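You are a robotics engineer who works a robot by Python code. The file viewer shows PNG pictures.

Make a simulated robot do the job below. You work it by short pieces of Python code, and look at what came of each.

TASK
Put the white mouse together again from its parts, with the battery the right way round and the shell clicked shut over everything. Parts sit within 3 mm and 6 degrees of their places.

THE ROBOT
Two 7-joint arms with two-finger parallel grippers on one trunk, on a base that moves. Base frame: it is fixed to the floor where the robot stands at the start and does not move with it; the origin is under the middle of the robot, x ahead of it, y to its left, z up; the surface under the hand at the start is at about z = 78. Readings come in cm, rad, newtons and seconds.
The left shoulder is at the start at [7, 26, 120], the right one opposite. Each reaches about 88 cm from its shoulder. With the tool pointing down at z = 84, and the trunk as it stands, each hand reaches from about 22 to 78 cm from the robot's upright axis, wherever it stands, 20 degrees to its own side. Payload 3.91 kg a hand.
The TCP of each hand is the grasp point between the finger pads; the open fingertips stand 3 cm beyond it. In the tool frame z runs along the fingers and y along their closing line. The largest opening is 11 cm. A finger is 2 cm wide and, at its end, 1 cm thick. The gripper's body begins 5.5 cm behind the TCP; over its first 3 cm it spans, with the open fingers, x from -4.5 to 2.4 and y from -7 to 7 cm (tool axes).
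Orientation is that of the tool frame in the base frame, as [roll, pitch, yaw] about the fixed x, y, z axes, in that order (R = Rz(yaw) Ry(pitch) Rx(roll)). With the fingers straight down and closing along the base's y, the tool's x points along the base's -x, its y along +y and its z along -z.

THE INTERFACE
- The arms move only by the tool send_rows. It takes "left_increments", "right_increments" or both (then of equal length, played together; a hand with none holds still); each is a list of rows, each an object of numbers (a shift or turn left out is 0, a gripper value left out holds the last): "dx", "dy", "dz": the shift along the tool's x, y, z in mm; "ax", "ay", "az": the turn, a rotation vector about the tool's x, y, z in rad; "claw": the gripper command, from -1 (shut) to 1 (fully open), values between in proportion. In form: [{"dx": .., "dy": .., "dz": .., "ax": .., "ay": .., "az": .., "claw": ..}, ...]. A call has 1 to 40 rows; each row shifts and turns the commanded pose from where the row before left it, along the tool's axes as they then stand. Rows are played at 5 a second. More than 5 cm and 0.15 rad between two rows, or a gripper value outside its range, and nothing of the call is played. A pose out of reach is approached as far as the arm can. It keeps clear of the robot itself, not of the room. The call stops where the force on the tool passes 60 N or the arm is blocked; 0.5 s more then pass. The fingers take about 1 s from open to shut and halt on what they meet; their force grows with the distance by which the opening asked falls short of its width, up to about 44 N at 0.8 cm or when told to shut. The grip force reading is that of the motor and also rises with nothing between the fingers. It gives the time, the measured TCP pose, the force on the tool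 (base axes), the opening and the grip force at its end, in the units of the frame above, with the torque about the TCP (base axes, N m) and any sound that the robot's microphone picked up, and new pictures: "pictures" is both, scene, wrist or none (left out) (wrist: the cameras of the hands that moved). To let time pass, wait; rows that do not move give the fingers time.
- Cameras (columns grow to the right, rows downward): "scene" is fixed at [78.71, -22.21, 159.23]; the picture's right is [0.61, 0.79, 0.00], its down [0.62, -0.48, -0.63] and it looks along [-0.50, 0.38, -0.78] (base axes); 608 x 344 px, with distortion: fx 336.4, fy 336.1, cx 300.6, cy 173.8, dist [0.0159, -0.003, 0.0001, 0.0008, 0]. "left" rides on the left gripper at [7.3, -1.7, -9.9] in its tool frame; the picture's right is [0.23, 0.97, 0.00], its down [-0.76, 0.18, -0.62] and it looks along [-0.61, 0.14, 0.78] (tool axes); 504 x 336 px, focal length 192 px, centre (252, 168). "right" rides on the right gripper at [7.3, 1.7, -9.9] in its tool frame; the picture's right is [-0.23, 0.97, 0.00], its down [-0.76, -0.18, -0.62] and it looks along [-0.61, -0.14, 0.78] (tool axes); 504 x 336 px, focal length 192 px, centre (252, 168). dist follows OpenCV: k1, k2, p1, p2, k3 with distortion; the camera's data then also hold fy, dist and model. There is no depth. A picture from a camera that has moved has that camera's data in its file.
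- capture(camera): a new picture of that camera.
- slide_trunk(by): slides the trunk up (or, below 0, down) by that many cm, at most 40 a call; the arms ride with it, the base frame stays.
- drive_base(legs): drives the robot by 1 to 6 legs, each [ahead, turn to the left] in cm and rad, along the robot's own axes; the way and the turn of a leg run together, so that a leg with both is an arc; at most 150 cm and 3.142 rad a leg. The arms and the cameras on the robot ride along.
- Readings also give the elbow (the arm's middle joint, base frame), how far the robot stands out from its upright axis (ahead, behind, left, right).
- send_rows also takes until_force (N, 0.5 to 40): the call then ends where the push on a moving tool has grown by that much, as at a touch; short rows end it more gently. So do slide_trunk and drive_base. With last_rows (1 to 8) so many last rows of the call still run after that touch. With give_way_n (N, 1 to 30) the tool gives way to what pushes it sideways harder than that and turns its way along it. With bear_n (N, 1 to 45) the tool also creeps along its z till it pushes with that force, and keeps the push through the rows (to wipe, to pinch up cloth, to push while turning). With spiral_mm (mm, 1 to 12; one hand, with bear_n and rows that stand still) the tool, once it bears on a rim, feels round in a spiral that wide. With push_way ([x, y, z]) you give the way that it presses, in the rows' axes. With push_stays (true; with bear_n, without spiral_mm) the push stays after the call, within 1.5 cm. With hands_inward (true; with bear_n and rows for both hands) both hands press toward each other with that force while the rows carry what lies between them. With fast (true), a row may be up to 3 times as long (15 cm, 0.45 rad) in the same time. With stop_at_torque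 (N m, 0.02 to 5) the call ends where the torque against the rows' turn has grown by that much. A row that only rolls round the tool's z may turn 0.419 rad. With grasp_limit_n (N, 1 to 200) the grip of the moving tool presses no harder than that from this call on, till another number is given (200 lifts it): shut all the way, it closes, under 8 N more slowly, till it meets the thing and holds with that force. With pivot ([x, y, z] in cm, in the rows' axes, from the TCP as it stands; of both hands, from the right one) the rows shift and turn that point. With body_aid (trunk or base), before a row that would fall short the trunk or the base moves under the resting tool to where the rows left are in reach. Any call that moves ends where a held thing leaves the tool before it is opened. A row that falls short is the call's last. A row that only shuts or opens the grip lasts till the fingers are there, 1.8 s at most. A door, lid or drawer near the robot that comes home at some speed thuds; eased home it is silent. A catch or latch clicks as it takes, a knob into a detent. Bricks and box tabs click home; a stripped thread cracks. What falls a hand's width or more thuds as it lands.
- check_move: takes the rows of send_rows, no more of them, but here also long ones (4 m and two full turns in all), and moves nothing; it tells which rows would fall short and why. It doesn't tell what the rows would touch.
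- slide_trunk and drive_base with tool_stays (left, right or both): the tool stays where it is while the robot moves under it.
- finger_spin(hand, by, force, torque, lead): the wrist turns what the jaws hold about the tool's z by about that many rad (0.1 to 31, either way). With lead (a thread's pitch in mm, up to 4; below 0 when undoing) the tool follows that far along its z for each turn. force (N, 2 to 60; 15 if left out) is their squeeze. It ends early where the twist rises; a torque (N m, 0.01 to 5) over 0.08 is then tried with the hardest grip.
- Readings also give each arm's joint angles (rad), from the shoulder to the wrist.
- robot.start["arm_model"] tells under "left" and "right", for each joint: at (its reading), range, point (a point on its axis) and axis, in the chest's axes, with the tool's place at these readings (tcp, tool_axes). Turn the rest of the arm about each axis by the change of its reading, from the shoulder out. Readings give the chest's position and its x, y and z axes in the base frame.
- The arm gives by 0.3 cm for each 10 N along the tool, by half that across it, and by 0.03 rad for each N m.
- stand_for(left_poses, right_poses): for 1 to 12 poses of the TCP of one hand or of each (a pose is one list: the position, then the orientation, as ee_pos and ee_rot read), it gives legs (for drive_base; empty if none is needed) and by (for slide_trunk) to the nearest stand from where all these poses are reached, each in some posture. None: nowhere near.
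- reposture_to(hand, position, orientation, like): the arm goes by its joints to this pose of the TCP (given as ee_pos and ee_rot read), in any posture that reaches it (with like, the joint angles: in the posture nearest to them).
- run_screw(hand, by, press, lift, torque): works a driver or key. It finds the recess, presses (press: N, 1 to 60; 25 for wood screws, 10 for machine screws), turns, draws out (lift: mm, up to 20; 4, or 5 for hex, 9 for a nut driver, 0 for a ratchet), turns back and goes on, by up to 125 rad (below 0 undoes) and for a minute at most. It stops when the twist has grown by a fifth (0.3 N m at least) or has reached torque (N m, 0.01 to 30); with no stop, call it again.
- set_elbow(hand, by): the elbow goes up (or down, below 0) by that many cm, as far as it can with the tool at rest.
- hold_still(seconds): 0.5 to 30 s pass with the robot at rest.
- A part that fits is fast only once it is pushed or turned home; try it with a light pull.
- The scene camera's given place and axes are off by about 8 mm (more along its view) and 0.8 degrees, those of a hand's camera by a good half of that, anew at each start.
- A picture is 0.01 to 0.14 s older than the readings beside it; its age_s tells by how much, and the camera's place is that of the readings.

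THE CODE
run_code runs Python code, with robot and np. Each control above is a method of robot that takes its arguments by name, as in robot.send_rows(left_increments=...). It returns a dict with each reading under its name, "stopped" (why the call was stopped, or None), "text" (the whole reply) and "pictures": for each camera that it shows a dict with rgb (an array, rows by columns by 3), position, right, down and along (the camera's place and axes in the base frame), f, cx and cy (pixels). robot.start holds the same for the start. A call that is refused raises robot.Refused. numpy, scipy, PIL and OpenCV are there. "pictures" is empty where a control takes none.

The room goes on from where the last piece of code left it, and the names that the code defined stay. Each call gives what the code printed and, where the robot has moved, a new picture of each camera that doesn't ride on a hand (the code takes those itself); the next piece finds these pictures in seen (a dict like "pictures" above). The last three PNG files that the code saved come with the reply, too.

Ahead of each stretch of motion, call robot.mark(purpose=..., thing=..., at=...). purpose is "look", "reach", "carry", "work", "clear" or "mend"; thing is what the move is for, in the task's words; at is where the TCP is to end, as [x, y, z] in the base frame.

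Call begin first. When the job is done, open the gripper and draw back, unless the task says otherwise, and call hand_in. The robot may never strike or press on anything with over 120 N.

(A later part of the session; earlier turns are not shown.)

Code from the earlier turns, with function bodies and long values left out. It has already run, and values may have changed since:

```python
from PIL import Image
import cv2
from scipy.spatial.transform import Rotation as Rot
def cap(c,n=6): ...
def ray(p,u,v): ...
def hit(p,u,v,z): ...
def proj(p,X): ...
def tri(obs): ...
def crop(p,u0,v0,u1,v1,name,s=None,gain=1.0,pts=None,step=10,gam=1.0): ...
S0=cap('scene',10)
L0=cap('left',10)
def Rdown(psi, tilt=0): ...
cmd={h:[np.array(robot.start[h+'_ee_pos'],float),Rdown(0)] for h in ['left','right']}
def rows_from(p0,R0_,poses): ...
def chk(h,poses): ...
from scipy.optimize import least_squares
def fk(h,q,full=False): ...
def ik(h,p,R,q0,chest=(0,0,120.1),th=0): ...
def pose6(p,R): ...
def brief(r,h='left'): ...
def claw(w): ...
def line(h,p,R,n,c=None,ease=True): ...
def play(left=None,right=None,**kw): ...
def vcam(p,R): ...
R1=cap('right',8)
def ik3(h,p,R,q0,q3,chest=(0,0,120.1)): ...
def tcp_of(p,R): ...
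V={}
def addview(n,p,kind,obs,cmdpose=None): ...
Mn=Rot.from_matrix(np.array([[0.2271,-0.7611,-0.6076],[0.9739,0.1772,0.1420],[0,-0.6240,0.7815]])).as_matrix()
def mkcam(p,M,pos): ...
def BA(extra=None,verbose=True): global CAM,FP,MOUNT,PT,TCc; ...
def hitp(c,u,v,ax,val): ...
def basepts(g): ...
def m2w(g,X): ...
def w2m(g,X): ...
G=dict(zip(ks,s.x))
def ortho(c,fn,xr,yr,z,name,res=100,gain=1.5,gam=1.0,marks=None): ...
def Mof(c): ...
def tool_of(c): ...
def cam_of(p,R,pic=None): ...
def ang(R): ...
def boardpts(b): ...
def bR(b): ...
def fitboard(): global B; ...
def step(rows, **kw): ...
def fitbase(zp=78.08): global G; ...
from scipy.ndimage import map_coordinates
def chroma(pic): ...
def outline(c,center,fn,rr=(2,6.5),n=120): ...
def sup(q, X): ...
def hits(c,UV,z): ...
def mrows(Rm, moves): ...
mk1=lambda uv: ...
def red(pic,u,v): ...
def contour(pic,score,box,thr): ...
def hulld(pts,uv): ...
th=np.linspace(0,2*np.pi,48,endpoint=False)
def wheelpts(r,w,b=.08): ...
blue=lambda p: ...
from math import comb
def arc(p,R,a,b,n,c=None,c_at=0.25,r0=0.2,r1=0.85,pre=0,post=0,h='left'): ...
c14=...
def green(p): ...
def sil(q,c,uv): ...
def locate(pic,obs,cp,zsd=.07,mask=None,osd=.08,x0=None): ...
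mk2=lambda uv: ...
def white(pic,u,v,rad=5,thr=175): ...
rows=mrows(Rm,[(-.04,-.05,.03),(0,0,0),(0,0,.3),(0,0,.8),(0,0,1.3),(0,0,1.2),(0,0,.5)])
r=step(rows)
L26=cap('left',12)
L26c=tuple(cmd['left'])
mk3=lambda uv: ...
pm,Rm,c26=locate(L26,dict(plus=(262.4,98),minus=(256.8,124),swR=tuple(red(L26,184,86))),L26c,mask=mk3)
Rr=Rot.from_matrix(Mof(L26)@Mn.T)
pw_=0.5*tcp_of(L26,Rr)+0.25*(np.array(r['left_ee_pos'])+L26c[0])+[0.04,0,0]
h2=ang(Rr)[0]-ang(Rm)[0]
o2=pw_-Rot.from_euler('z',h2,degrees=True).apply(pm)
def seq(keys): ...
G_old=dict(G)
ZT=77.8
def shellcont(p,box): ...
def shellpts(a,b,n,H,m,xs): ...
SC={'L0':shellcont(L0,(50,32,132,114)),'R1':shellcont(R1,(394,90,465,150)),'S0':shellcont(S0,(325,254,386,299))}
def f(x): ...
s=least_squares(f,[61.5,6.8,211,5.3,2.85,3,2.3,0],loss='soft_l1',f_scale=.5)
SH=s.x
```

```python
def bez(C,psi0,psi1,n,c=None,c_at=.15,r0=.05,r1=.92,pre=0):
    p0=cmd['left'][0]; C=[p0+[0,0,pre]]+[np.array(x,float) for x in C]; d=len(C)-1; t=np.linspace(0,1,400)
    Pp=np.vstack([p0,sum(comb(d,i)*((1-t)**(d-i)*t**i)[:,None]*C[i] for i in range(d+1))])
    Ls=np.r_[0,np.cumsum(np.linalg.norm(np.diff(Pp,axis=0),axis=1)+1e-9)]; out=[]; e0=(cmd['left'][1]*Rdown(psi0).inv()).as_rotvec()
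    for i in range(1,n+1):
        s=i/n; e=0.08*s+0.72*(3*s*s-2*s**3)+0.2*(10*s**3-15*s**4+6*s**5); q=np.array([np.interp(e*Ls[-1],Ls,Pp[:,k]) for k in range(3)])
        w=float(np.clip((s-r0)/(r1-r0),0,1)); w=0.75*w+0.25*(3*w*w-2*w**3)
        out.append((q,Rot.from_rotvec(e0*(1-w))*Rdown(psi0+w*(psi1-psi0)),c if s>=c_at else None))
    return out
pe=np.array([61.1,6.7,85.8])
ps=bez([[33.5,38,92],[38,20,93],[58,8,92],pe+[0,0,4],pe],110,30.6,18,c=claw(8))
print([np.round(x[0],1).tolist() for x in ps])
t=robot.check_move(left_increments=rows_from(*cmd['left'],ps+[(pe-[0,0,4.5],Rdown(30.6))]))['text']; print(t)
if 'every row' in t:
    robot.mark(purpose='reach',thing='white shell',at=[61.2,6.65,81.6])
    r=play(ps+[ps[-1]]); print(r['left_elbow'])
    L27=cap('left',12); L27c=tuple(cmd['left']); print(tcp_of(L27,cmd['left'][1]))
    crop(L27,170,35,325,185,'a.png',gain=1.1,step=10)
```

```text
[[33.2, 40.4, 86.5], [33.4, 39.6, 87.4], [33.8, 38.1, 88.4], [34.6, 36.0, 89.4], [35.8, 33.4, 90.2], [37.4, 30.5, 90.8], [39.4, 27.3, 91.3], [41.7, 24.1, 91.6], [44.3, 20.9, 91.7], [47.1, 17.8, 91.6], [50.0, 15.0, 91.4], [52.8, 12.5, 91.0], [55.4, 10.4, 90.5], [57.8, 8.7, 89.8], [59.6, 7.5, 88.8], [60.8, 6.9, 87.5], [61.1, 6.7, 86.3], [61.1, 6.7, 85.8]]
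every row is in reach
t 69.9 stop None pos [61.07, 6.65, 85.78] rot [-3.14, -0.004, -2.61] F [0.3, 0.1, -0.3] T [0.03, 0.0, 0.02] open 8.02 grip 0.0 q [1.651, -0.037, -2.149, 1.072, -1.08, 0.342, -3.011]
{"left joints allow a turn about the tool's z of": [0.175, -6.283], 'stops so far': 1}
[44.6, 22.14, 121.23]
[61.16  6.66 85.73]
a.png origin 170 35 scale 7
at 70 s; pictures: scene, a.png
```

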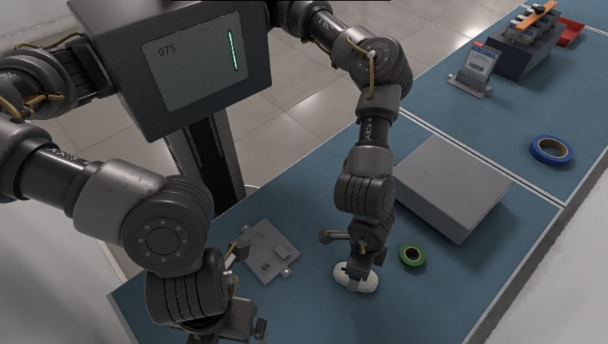

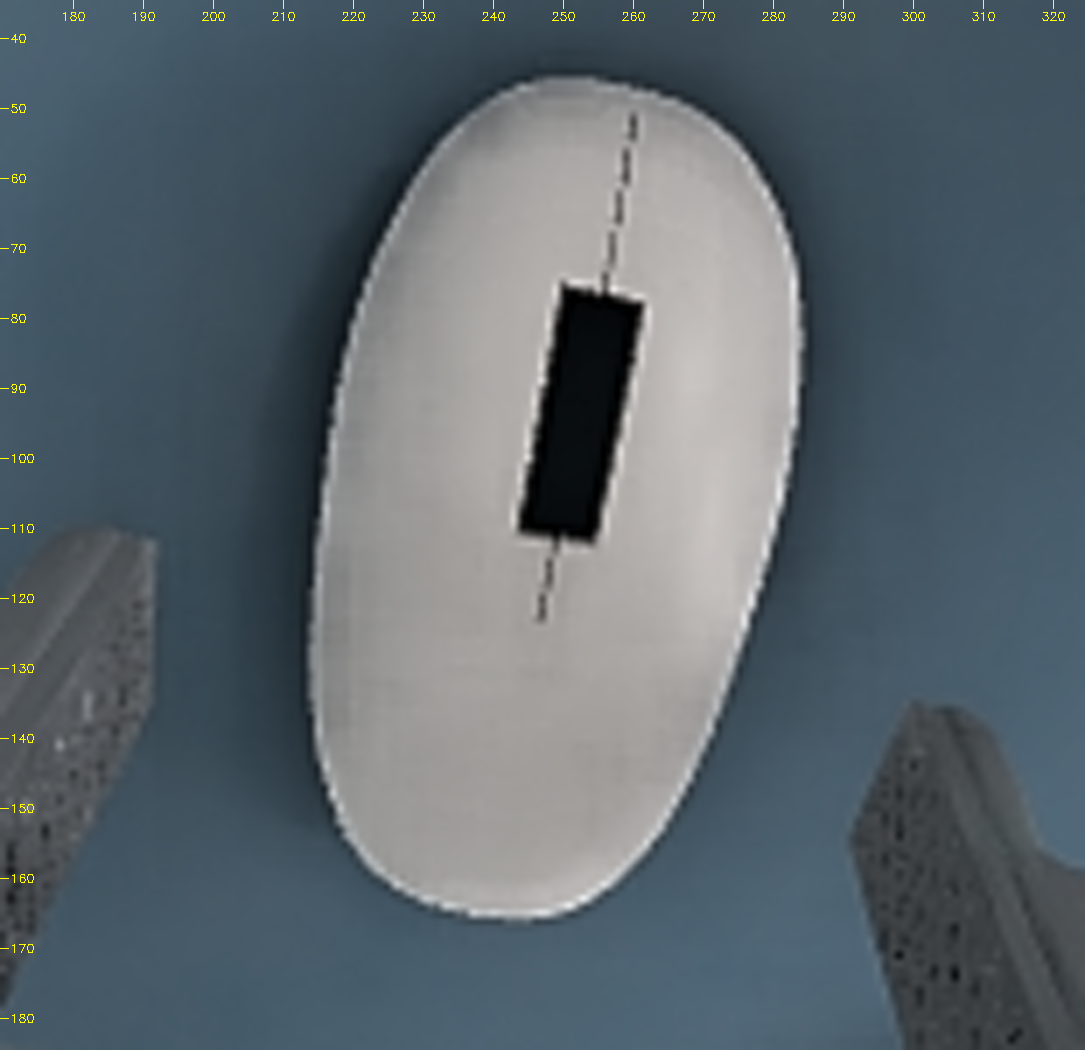

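```python
addview('L27',L27,'L',dict(slot1=(255.8,76.3),slot2=(249,111.6)),L27c)
V['R1']['obs'].update(slot1=(423.7,114.6),slot2=(433.2,122.7))
crop(R1,395,90,465,150,'b.png',step=5)
BA(verbose=False); pt,Rt=tool_of(CAM['L27']); print(pt,ang(Rt),PT['slot1'],PT['slot2'],PT['c1'])
def shellcont(p,box):
    a=p['f32'][...,0]; u0,v0,u1,v1=box; c=contour(p,a,box,78); m=c.mean(0); out=[]
    g=cv2.GaussianBlur(a,(0,0),.7)
    for i in range(len(c)):
        t=c[(i+3)%len(c)]-c[i-3]; n=np.array([t[1],-t[0]])/np.linalg.norm(t); n*=np.sign(n@(c[i]-m)); d=np.linspace(-2.5,2.5,51); q=c[i]+d[:,None]*n
        pr=-np.gradient(map_coordinates(g,[q[:,1],q[:,0]],order=3,prefilter=False)); out.append(q[np.argmax(pr)])
    return np.array(out)
SC={'L0':shellcont(L0,(50,32,132,114)),'R1':shellcont(R1,(394,90,465,150)),'S0':shellcont(S0,(325,254,386,299)),'L27':shellcont(L27,(205,38,290,175))}
ZT=PT['c1'][2]-.3
def f(x):
    X=Rot.from_euler('z',x[2],degrees=True).apply(shellpts(x[3],x[4],x[8],x[5],x[6],x[7]))+[x[0],x[1],ZT]
    return np.concatenate([hulld(proj(CAM[v],X),SC[v]+(x[9+2*i:11+2*i] if i<3 else 0)) for i,v in enumerate(SC)]+[x[9:]*2])
s=least_squares(f,[61.5,6.8,211,5.3,2.85,3,2.3,0,2.6]+[0]*6,loss='soft_l1',f_scale=.5); SH=s.x; print(SH,np.median(abs(s.fun)))
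print('centre in tool',Rt.inv().apply([SH[0],SH[1],ZT]-pt),'slot',Rt.inv().apply(PT['slot1']-pt),Rt.inv().apply(PT['slot2']-pt))
X=Rt.inv().apply(hits(CAM['L27'],SC['L27'],ZT)-pt); print('front',X[:,0].max(),'width',X[abs(X[:,0])<.3,1].min(),X[abs(X[:,0])<.3,1].max())
for uv,z in [((260,52),79),((255.8,76.3),PT['slot1'][2]),((249,111.6),PT['slot2'][2]),((246.7,123),80.9),((249.8,75.2),PT['slot1'][2]),((261.6,77.6),PT['slot1'][2])]: print(Rt.inv().apply(hit(CAM['L27'],*uv,z)-pt))
ortho(CAM['L27'],lambda X:Rot.from_euler('z',SH[2],degrees=True).apply(X)+[SH[0],SH[1],ZT],(-7,6.5),(-3.7,3.7),0,'a.png',gain=1.1,marks=shellpts(5.31,2.86,2.6,3,3,0)[:64]);
```

```text
b.png origin 395 90 scale 18
cost 84.20042773359872 cam in tool [  7.17  -1.1  -10.01] rot deg [-0.32 -0.22  0.14] sd [0.03 0.07 0.08] [0.13 0.1  0.09] fp [-0.05 -0.03]
[61.13  6.6  85.68] [30.56  0.3  -0.1 ] [58.    4.73 80.13] [60.16  6.05 80.75] [ 34.27 -13.2   78.09]
[ 61.24   6.7  211.07   5.45   2.96   3.2    2.9   -2.03   2.58   0.07   0.11  -0.37  -0.01   0.18  -0.15] 0.1353415339432097
centre in tool [-0.19  0.05  7.89] slot [ 3.61 -0.01  5.57] [1.09 0.02 4.94]
front 5.273480172108424 width -2.9823068066417333 3.227344991266103
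[ 5.08 -0.02  6.71]
[ 3.62 -0.01  5.57]
[1.07 0.03 4.94]
[0.13 0.05 4.78]
[ 3.6  -0.47  5.57]
[3.63 0.44 5.57]
at 70 s; pictures: b.png, a.png
```

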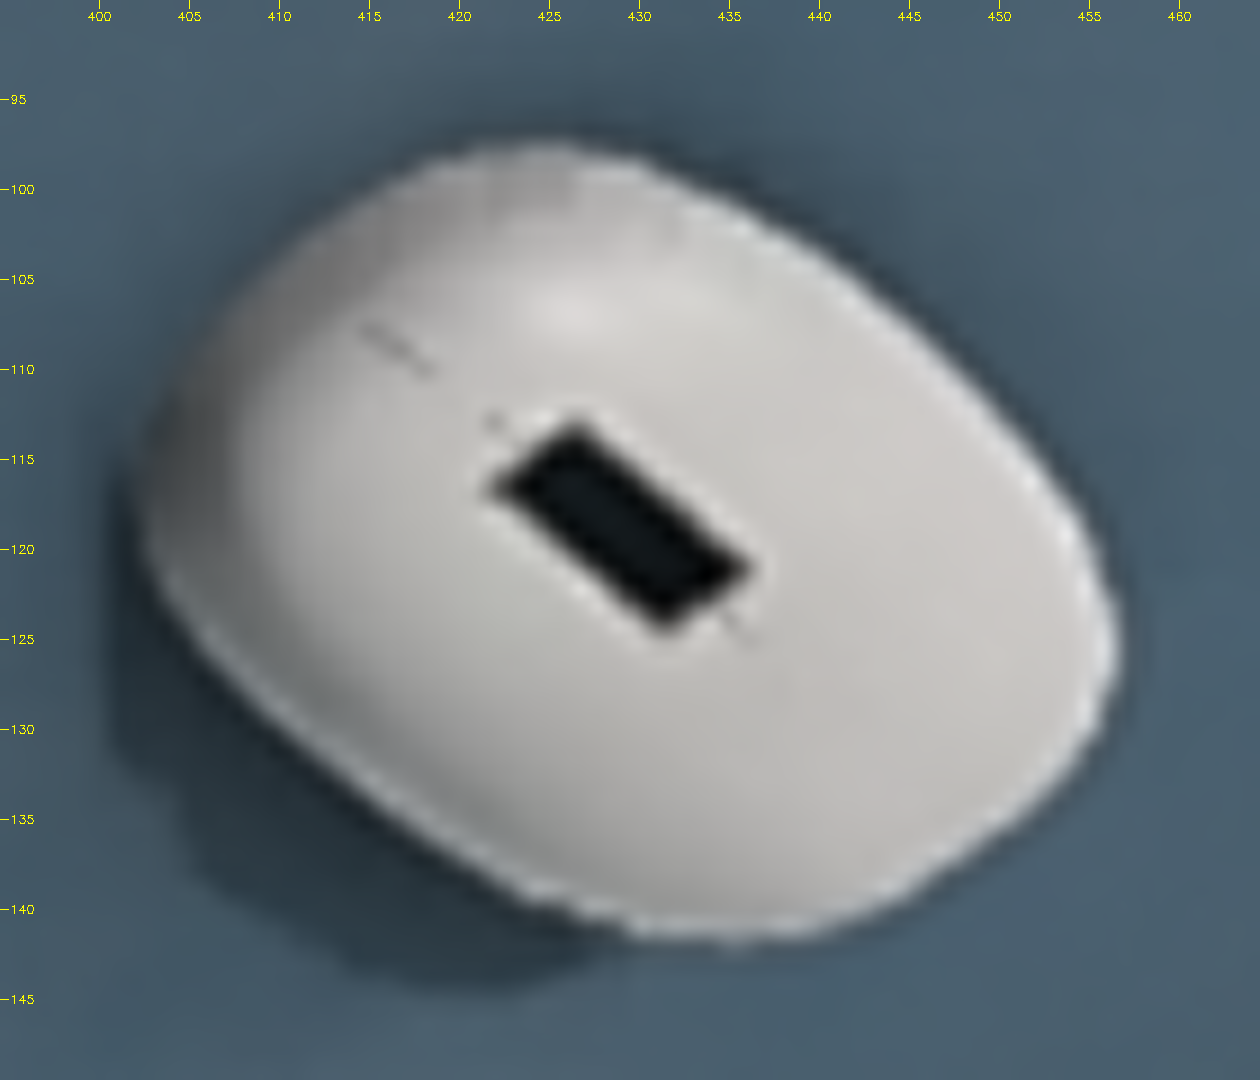

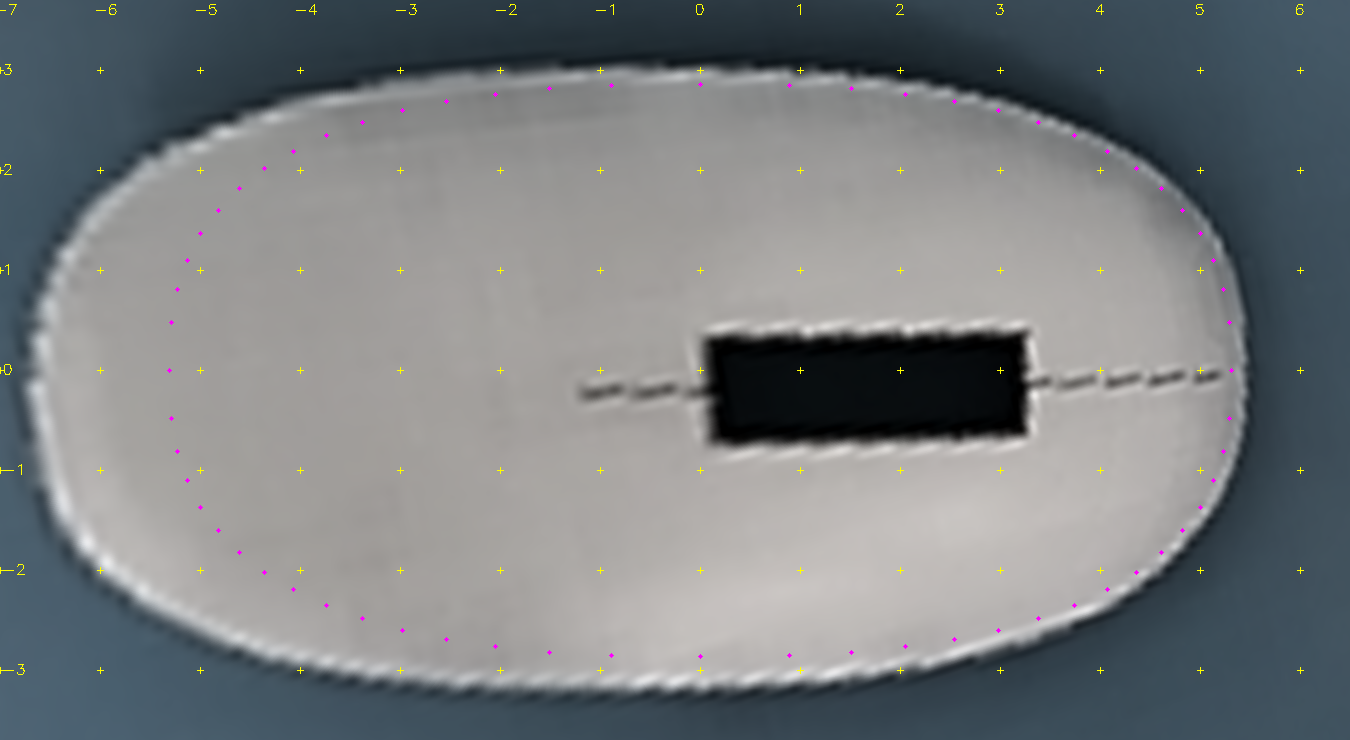

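```python
r=step([dict(dx=-.4,dy=.2,dz=7,az=-.004),dict(dx=-.7,dy=.3,dz=13,az=-.004),dict(dx=-.4,dz=12),dict(dz=7),dict(dz=3),dict(claw=-1),dict(dz=0),dict(dz=0)],grasp_limit_n=34)
L28=cap('left',12); L28c=tuple(cmd['left']); print(tcp_of(L28,cmd['left'][1]))
crop(L28,180,45,320,200,'a.png',gain=1.1,step=10)
```

```text
t 72.8 stop None pos [61.2, 6.82, 81.47] rot [3.139, 0.0, -2.6] F [0.3, 1.4, 0.1] T [-0.03, 0.03, -0.04] open 5.71 grip 30.0 q [1.571, -0.065, -2.192, 0.991, -1.033, 0.326, -3.026]
{'left_mean force': [-0.27, -0.26, 0.64], 'right_mean force': [0.11, -0.03, -0.56], "left joints allow a turn about the tool's z of": [0.175, -6.283], 'stops so far': 1}
[61.32  6.59 81.51]
a.png origin 180 45 scale 7
at 73 s; pictures: scene, a.png
```

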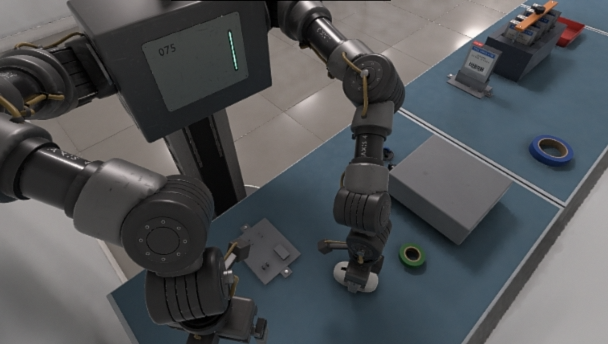

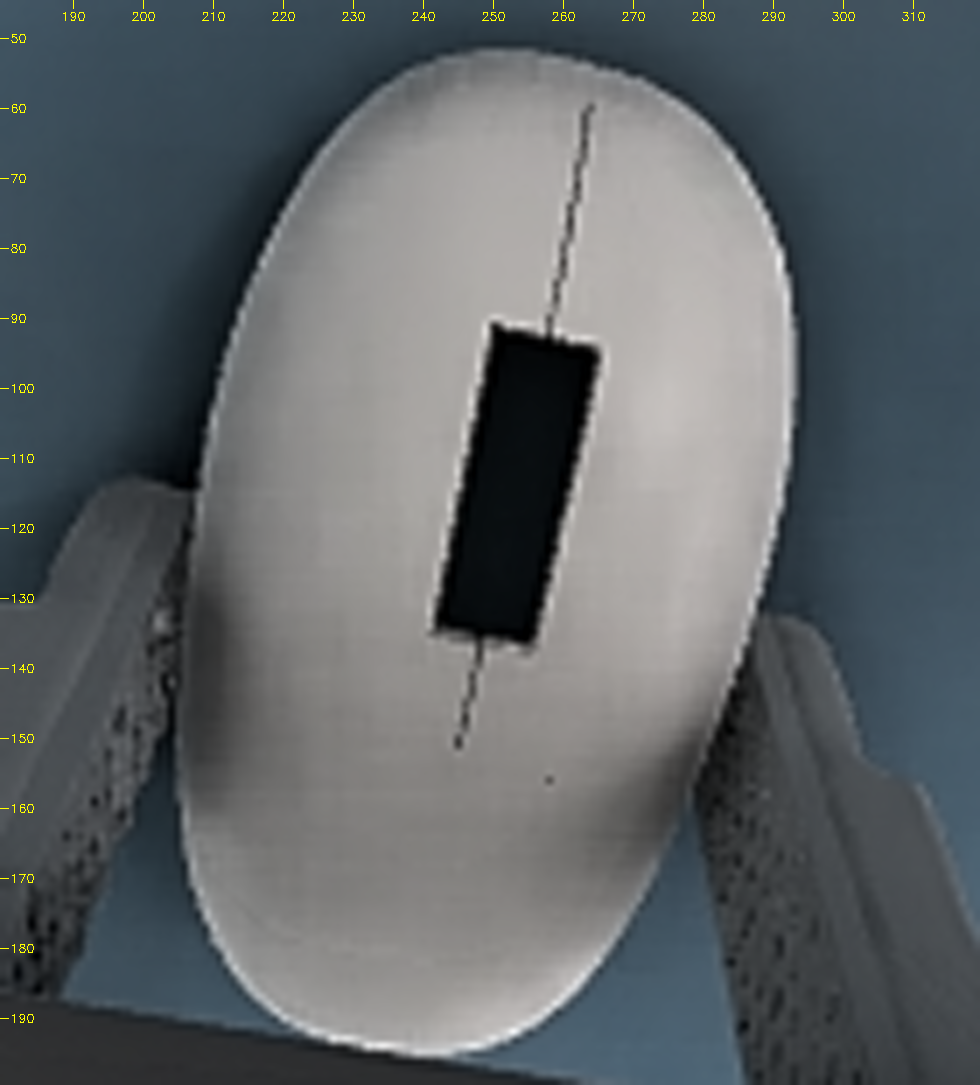

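```python
pe=m2w(G,[-1.0,-6.3,9.3])
ps=bez([[61.2,6.7,90],[52,10,92],[38,22,92],[37.6,31,89.5],pe],31.06,180+G['h'],28,r0=.09,r1=.97,pre=1)
print([np.round(x[0],1).tolist() for x in ps])
t=robot.check_move(left_increments=rows_from(*cmd['left'],ps))['text']; print(t)
if 'every row' in t:
    robot.mark(purpose='carry',thing='white shell',at=[float(x) for x in m2w(G,[-.07,0,3.7])])
    r=play(ps+[ps[-1]])
    L29=cap('left',12); L29c=tuple(cmd['left']); print(pe,tcp_of(L29,cmd['left'][1]))
    crop(L29,130,0,320,200,'a.png',gain=1.1,step=10)
    crop(L29,135,5,235,130,'b.png',gain=1.7,step=5,gam=.85)
```

```text
[[61.2, 6.8, 81.8], [61.2, 6.8, 82.3], [61.2, 6.8, 83.1], [61.0, 6.9, 84.0], [60.7, 7.0, 85.2], [59.9, 7.3, 86.4], [58.8, 7.9, 87.5], [57.5, 8.6, 88.4], [55.9, 9.6, 89.1], [54.2, 10.7, 89.7], [52.5, 12.0, 90.2], [50.7, 13.5, 90.5], [48.9, 15.0, 90.7], [47.2, 16.7, 90.8], [45.5, 18.4, 90.9], [43.9, 20.2, 90.8], [42.5, 22.0, 90.7], [41.2, 23.8, 90.5], [40.1, 25.6, 90.2], [39.2, 27.3, 89.9], [38.4, 28.9, 89.5], [37.9, 30.4, 89.1], [37.5, 31.7, 88.7], [37.2, 32.8, 88.3], [37.0, 33.7, 88.0], [36.9, 34.4, 87.7], [36.8, 34.8, 87.5], [36.7, 35.0, 87.4]]
every row is in reach
t 78.7 stop None pos [36.75, 35.18, 87.33] rot [-3.138, 0.0, 0.367] F [-0.5, 0.7, -0.1] T [0.01, 0.01, 0.0] open 5.69 grip 30.0 q [1.747, 0.972, -2.112, 2.314, -1.211, -0.188, 0.075]
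{"left joints allow a turn about the tool's z of": [2.967, -2.793], 'stops so far': 1}
[36.73 35.04 87.38] [36.83 35.03 87.34]
a.png origin 130 0 scale 5
b.png origin 135 5 scale 8
at 79 s; pictures: scene, a.png, b.png
```

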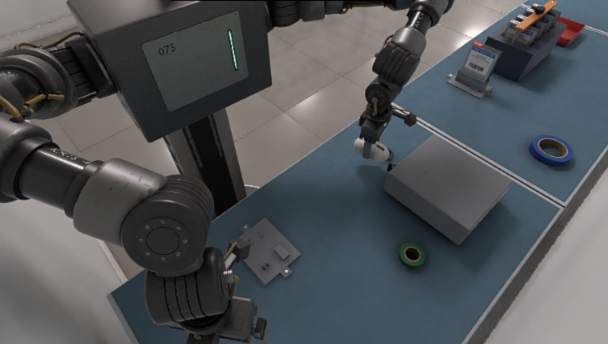

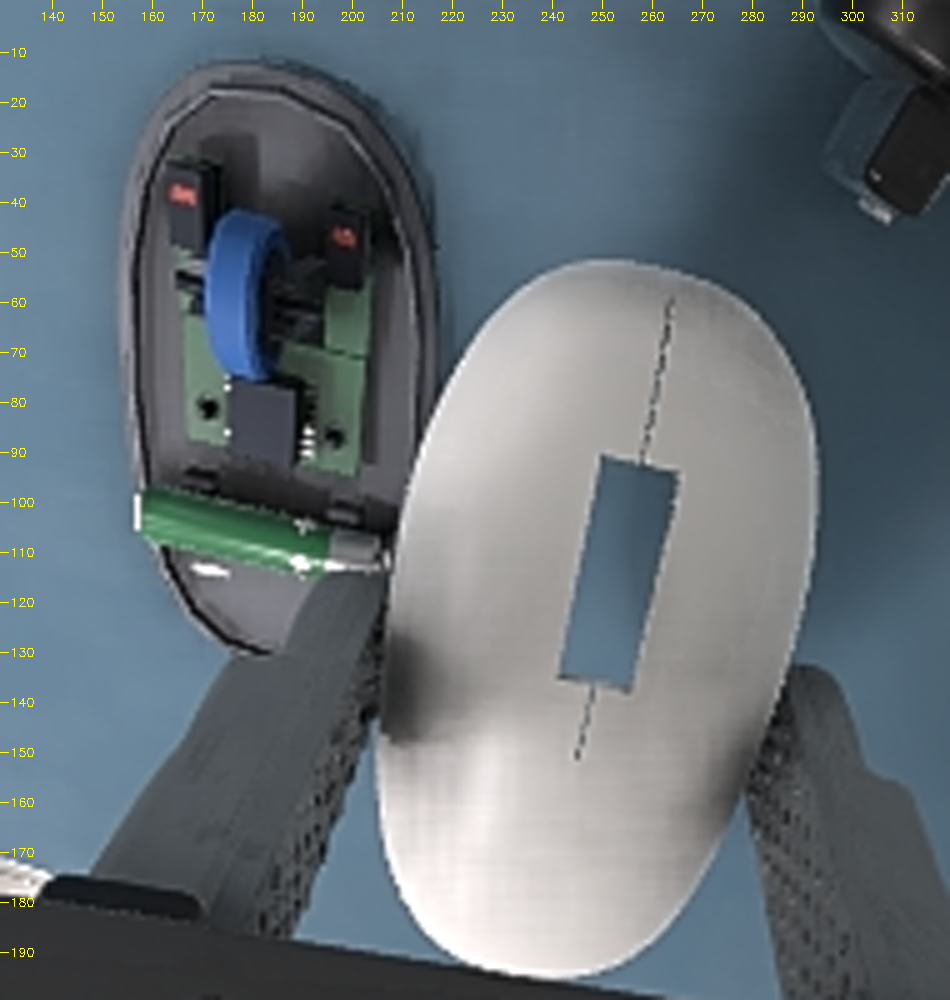

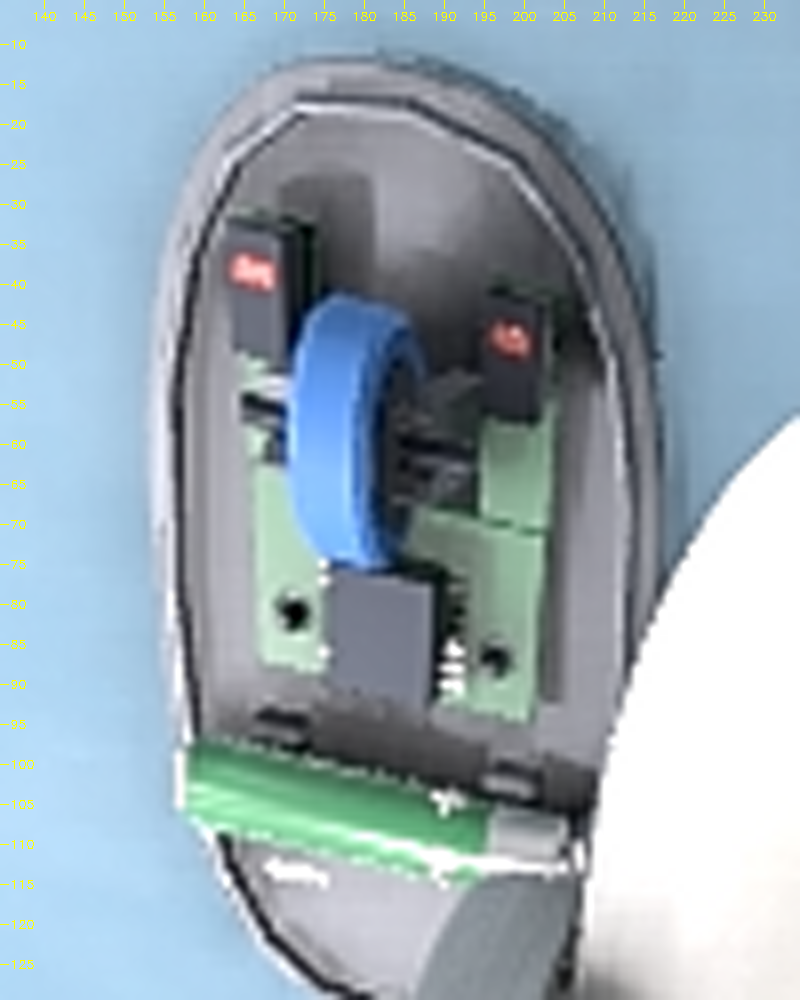

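```python
pm,Rm,c29=locate(L29,dict(swL=tuple(red(L29,166,38)),swR=tuple(red(L29,198,47)),minus=(171.4,113.7),pinL=(171.2,81.2),pinR=(196.4,87.2)),L29c,mask=lambda uv:(uv[:,1]<66)|((uv[:,0]<176)&(abs(uv[:,1]-103)>8)))
Gs=dict(G)
def inm(c,g):
    Rz=Rot.from_euler('z',-g['h'],degrees=True).as_matrix(); return mkcam(c,Rz@Mof(c),w2m(g,c['position']))
m26=inm(c26,G_old); m29=inm(c29,G)
cb={0:contour(L26,green(L26),(232,95,260,140),14),1:contour(L29,green(L29),(154,96,200,118),12)}
def f(x):
    R=Rot.from_euler('ZX',x[3:5],degrees=True); X=R.apply(np.vstack([np.c_[x[5]*np.cos(th),np.full(48,y),x[5]*np.sin(th)] for y in(2.225,-1.25)]))+x[:3]
    return np.r_[hulld(proj(m26,X),cb[0]),hulld(proj(m29,X),cb[1])]
s=least_squares(f,[-2.1,0,.53,0,0,.525],loss='cauchy',f_scale=.4); print('battery',s.x,np.median(abs(s.fun)))
cw=[contour(p_,(blue(p_)/(p_['f32'].mean(2)+5)),bx,.58) for p_,bx in((L26,(174,94,212,120)),(L29,(166,36,193,80)))]
s=least_squares(lambda x:np.concatenate([hulld(proj(c_,wheelpts(1.13,.34)+x),w_) for c_,w_ in zip((m26,m29),cw)]),[2.4,0,1.9],loss='cauchy',f_scale=.4); print('wheel',s.x); WM=s.x
print('switch',tri([(m26,*red(L26,184,86)),(m29,*red(L29,198,47))]),'corner',tri([(m26,233,89.3),(m29,201,94.7)]))
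c28=shellcont(L28,(195,45,300,200))
zs=0.5*(81.49+pt[2]-4.2)-ZT
def f(x):
    R=Rot.from_rotvec([0,x[3],x[2]])*Rdown(180).inv(); o=np.array([x[0],x[1],x[4]])
    X=R.apply(shellpts(SH[3]-.015,SH[4]-.015,SH[8],SH[5],SH[6],SH[7]))+o
    S=R.apply([[3.80,0,2.33],[1.27,0,2.96]])+o
    return np.r_[hulld(proj(TCc,X),c28)*.25,((proj(TCc,S)-[(257.8,92.3),(248.6,136)])/.4).ravel(),(x[4]-zs)/.08,x[3]/.006]
s=least_squares(f,[0,0,0,0,3.7],loss='soft_l1'); print('shell in tool',s.x[[0,1,4]],np.degrees(s.x[2:4]),s.fun[-6:]); ST=s.x
for uv,z in [((263.9,60),zs-1.2),((257.8,92.3),zs-2.33),((248.4,136),zs-2.96),((244.9,151),zs-3.1)]: print(hitp(TCc,*uv,2,z))
print('front',max(hitp(TCc,*u,2,zs)[0] for u in c28))
```

```text
outline res [ 0.03  0.02  0.01  0.01 -0.02 -0.03 -0.03 -0.05 -0.05 -0.03 -0.02 -0.03 -0.    0.    0.02  0.04  0.04 -0.02 -0.   -0.03 -0.02  0.    0.03  0.05]
pts only [-0.75 -6.18  9.12] -179.94 | all [-0.75 -6.18  9.13] [-179.94    0.13   -0.29] corr [ 0.12  0.18 -0.11] [ 0.13 -0.98  2.33] n 71 res [ 0.1  0.6  0.   0.6  0.5 -0.  -0.2 -0.7 -0.  -0.8]
battery [-2.14  0.01  0.78 -0.95  0.64  0.51] 0.11893203426521026
wheel [2.42 0.02 1.89]
switch (array([ 3.41, -1.29,  1.09]), [array([-0., -0.]), array([-0.,  0.])]) corner (array([-0.63, -1.6 ,  0.31]), [array([0. , 0.2]), array([ 0.2, -0. ])])
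shell in tool [-0.03  0.05  3.69] [-0.59  0.03] [-0.03  0.22  0.39 -0.93  0.02  0.09]
[5.27 0.03 2.49]
[3.77 0.01 1.36]
[1.21 0.02 0.73]
[0.13 0.02 0.59]
front 5.42938432560301
at 79 s; pictures: none, as the robot has not moved
```

```python
idn=lambda X:X
a1=ortho(m29,idn,(-4.2,0.5),(-3,3.2),0,None,res=140,gain=1.8,gam=.8)
a2=ortho(m26,idn,(-4.2,0.5),(-3,3.2),0,None,res=140,gain=1.8,gam=.8)
Image.fromarray(np.hstack([a1,a2])).save('a.png')
g3=dict(G_old); g3['z']=78.127
m3=inm(CAM['L3'],g3); m14=inm(c14,g3)
a1=ortho(m3,idn,(-4.2,0.5),(-3,3.2),0,None,res=140,gain=1.5,gam=.8)
a2=ortho(m14,idn,(-4.2,0.5),(-3,3.2),0,None,res=140,gain=1.5,gam=.8)
Image.fromarray(np.hstack([a1,a2])).save('b.png')
print(m29['position'],m26['position'],m3['position'],m14['position'])
crop(L29,150,88,215,122,'c.png',gain=1.7,step=5,gam=.85)
```

```text
[ 6.41 -5.13 19.16] [-1.26 -7.05 17.78] [ 7.37 -4.77 20.19] [ 7.48  1.17 13.44]
c.png origin 150 88 scale 21
at 79 s; pictures: a.png, b.png, c.png
```

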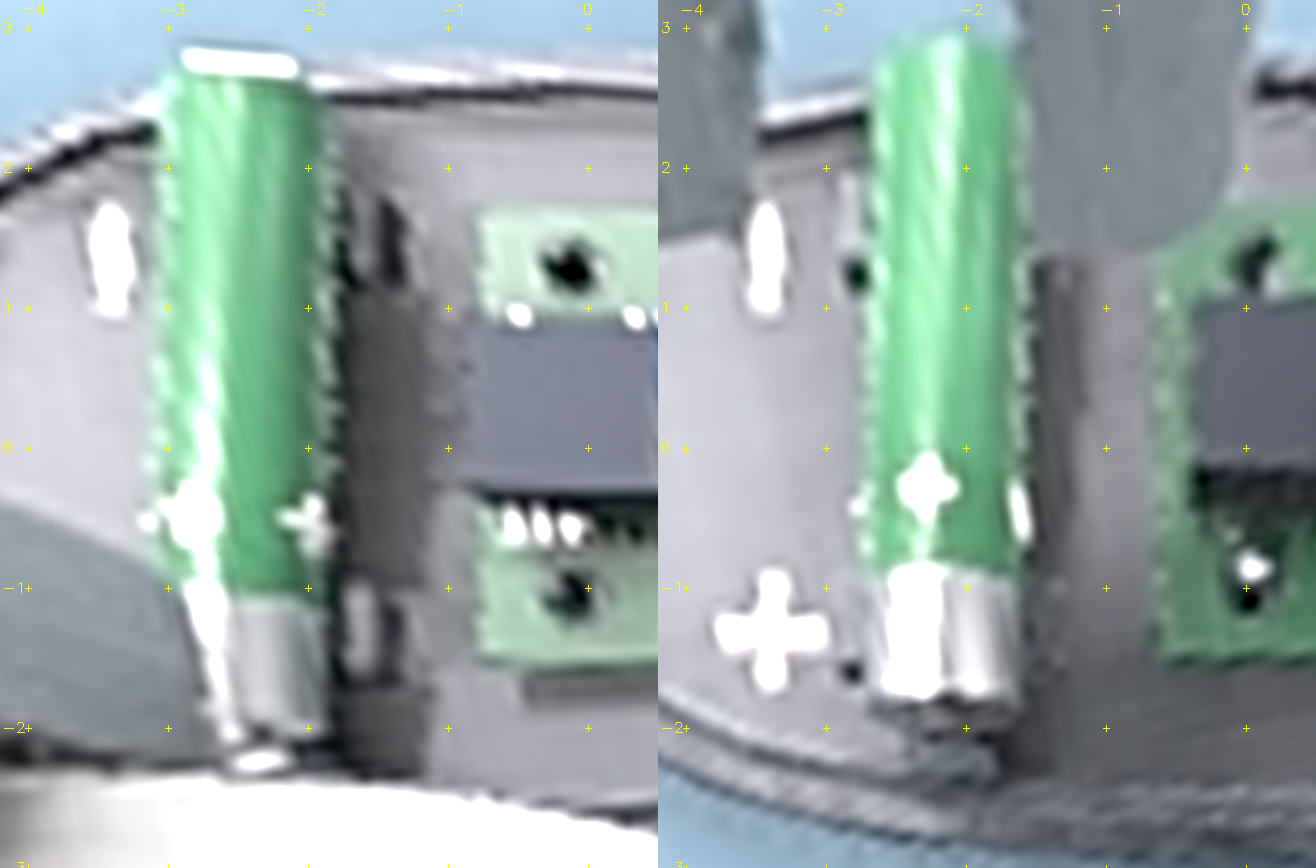

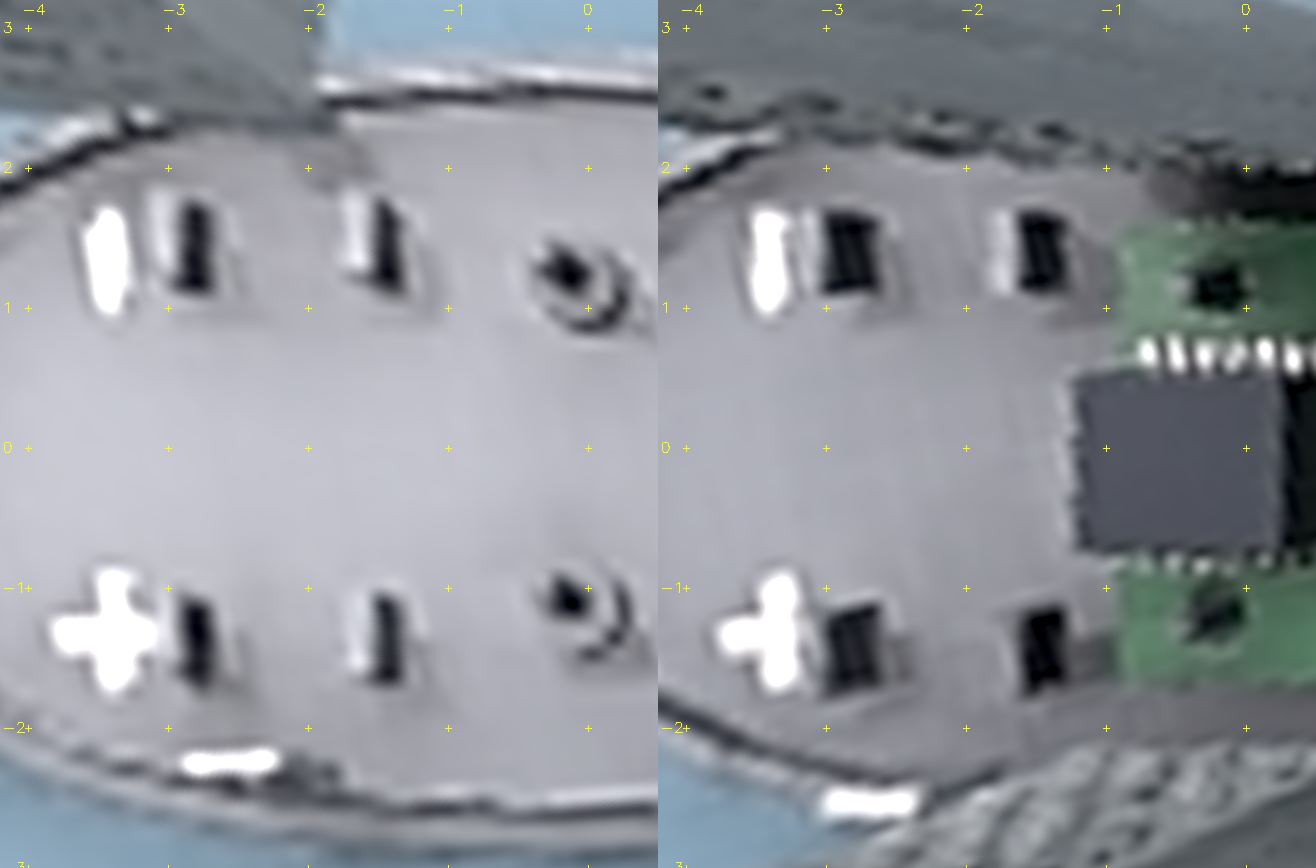

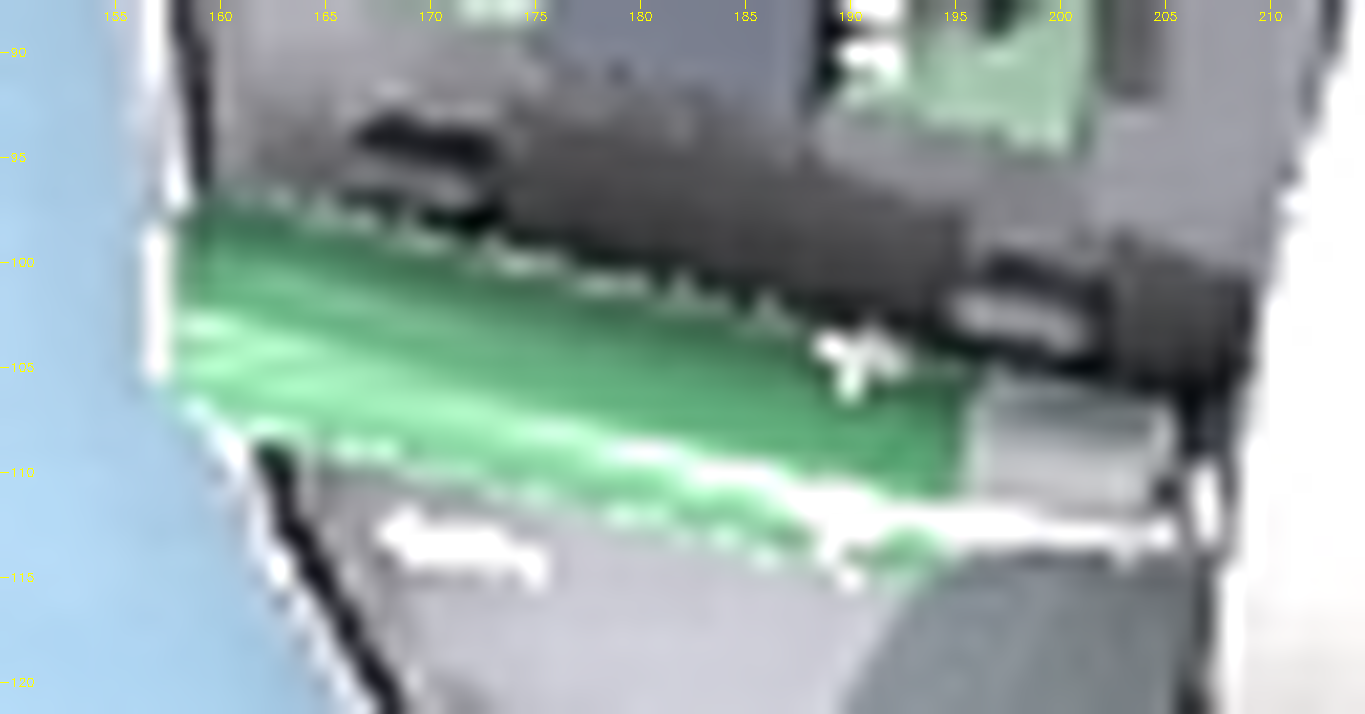

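```python
print('knob tip',w2m(G,tri([(c29,304.5,41.5),(CAM['L1'],302.5,66),(CAM['L2'],392,84)])[0]))
dm=pm-w2m(G,cmd['left'][0]); print('true-cmd',dm)
pe=m2w(G,[-2.5,-8.3,3.9]); print(pe)
robot.mark(purpose='mend',thing='white shell, set aside to press the battery home',at=[float(pe[0]),float(pe[1]),81.45])
ps=bez([m2w(G,[-2.5,-8.3,8]),pe],180+G['h'],180+G['h'],6); Rq=ps[-1][1]
r=play(ps+[(pe-[0,0,.2*i],Rq) for i in range(1,6)],until_force=2.5)
```

```text
knob tip [ 5.81 -8.31  5.89]
true-cmd [ 0.25  0.12 -0.17]
[36.04 32.64 81.98]
t 82.6 stop stopped in row 10 (left hand): the force on the tool changed by as much as was asked; the commanded pose now lies on the row's line, as far along as the tool got pos [36.13, 32.69, 81.42] rot [-3.138, -0.002, 0.364] F [-0.3, -0.1, -0.5] T [-0.02, 0.01, 0.02] open 5.69 grip 30.4 q [1.578, 0.876, -2.14, 2.246, -1.114, -0.339, 0.084]
{"left joints allow a turn about the tool's z of": [2.967, -2.793], 'stops so far': 1, 'stopped in row 10 (left hand)': "the force on the tool changed by as much as was asked; the commanded pose now lies on the row's line, as far along as the tool got"}
at 83 s; pictures: scene
```

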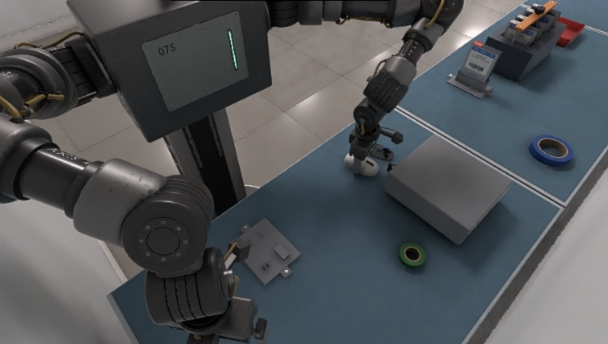

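```python
cmd['left']=[np.array([pe[0],pe[1],81.45]),Rq]; PARK=cmd['left'][0].copy()
pe=m2w(G,[-2.1-.22,-.1,5.3])
robot.mark(purpose='mend',thing='battery',at=[float(pe[0]),float(pe[1]),82.4])
p0=PARK
ps=[(p0,Rq,claw(7.2)),(p0+[0,0,.1],Rq)]+arc(pe,Rq,3,3.5,11,c=claw(2.0),c_at=.5,pre=2.8,post=.8)
print([np.round(w2m(G,x[0]),1).tolist() for x in ps])
r=play(ps+[(pe,Rq)]*2)
L30=cap('left',12); L30c=tuple(cmd['left']); print(tcp_of(L30,cmd['left'][1]))
crop(L30,195,15,305,160,'a.png',gain=1.7,step=10,gam=.85)
crop(L30,205,95,290,155,'b.png',gain=1.7,step=5,gam=.85)
```

```text
[[-2.5, -8.3, 3.4], [-2.5, -8.3, 3.5], [-2.5, -8.3, 3.7], [-2.5, -8.3, 4.5], [-2.5, -8.3, 5.8], [-2.5, -8.0, 7.6], [-2.5, -6.2, 8.6], [-2.4, -4.0, 8.9], [-2.4, -1.9, 8.7], [-2.3, -0.4, 7.7], [-2.3, -0.1, 6.4], [-2.3, -0.1, 5.6], [-2.3, -0.1, 5.3]]
t 86.9 stop None pos [33.19, 40.31, 83.46] rot [-3.141, 0.007, 0.366] F [-0.6, 0.9, 0.1] T [0.0, -0.01, -0.02] open 2.05 grip 0.1 q [1.663, 1.161, -2.164, 2.279, -1.148, -0.288, -0.161]
{'left_mean force': [0.06, 0.03, 0.2], 'right_mean force': [0.07, -0.09, 0.29], "left joints allow a turn about the tool's z of": [2.793, -3.142], 'stops so far': 1}
[33.46 40.38 83.46]
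a.png origin 195 15 scale 7
b.png origin 205 95 scale 16
at 87 s; pictures: scene, a.png, b.png
```

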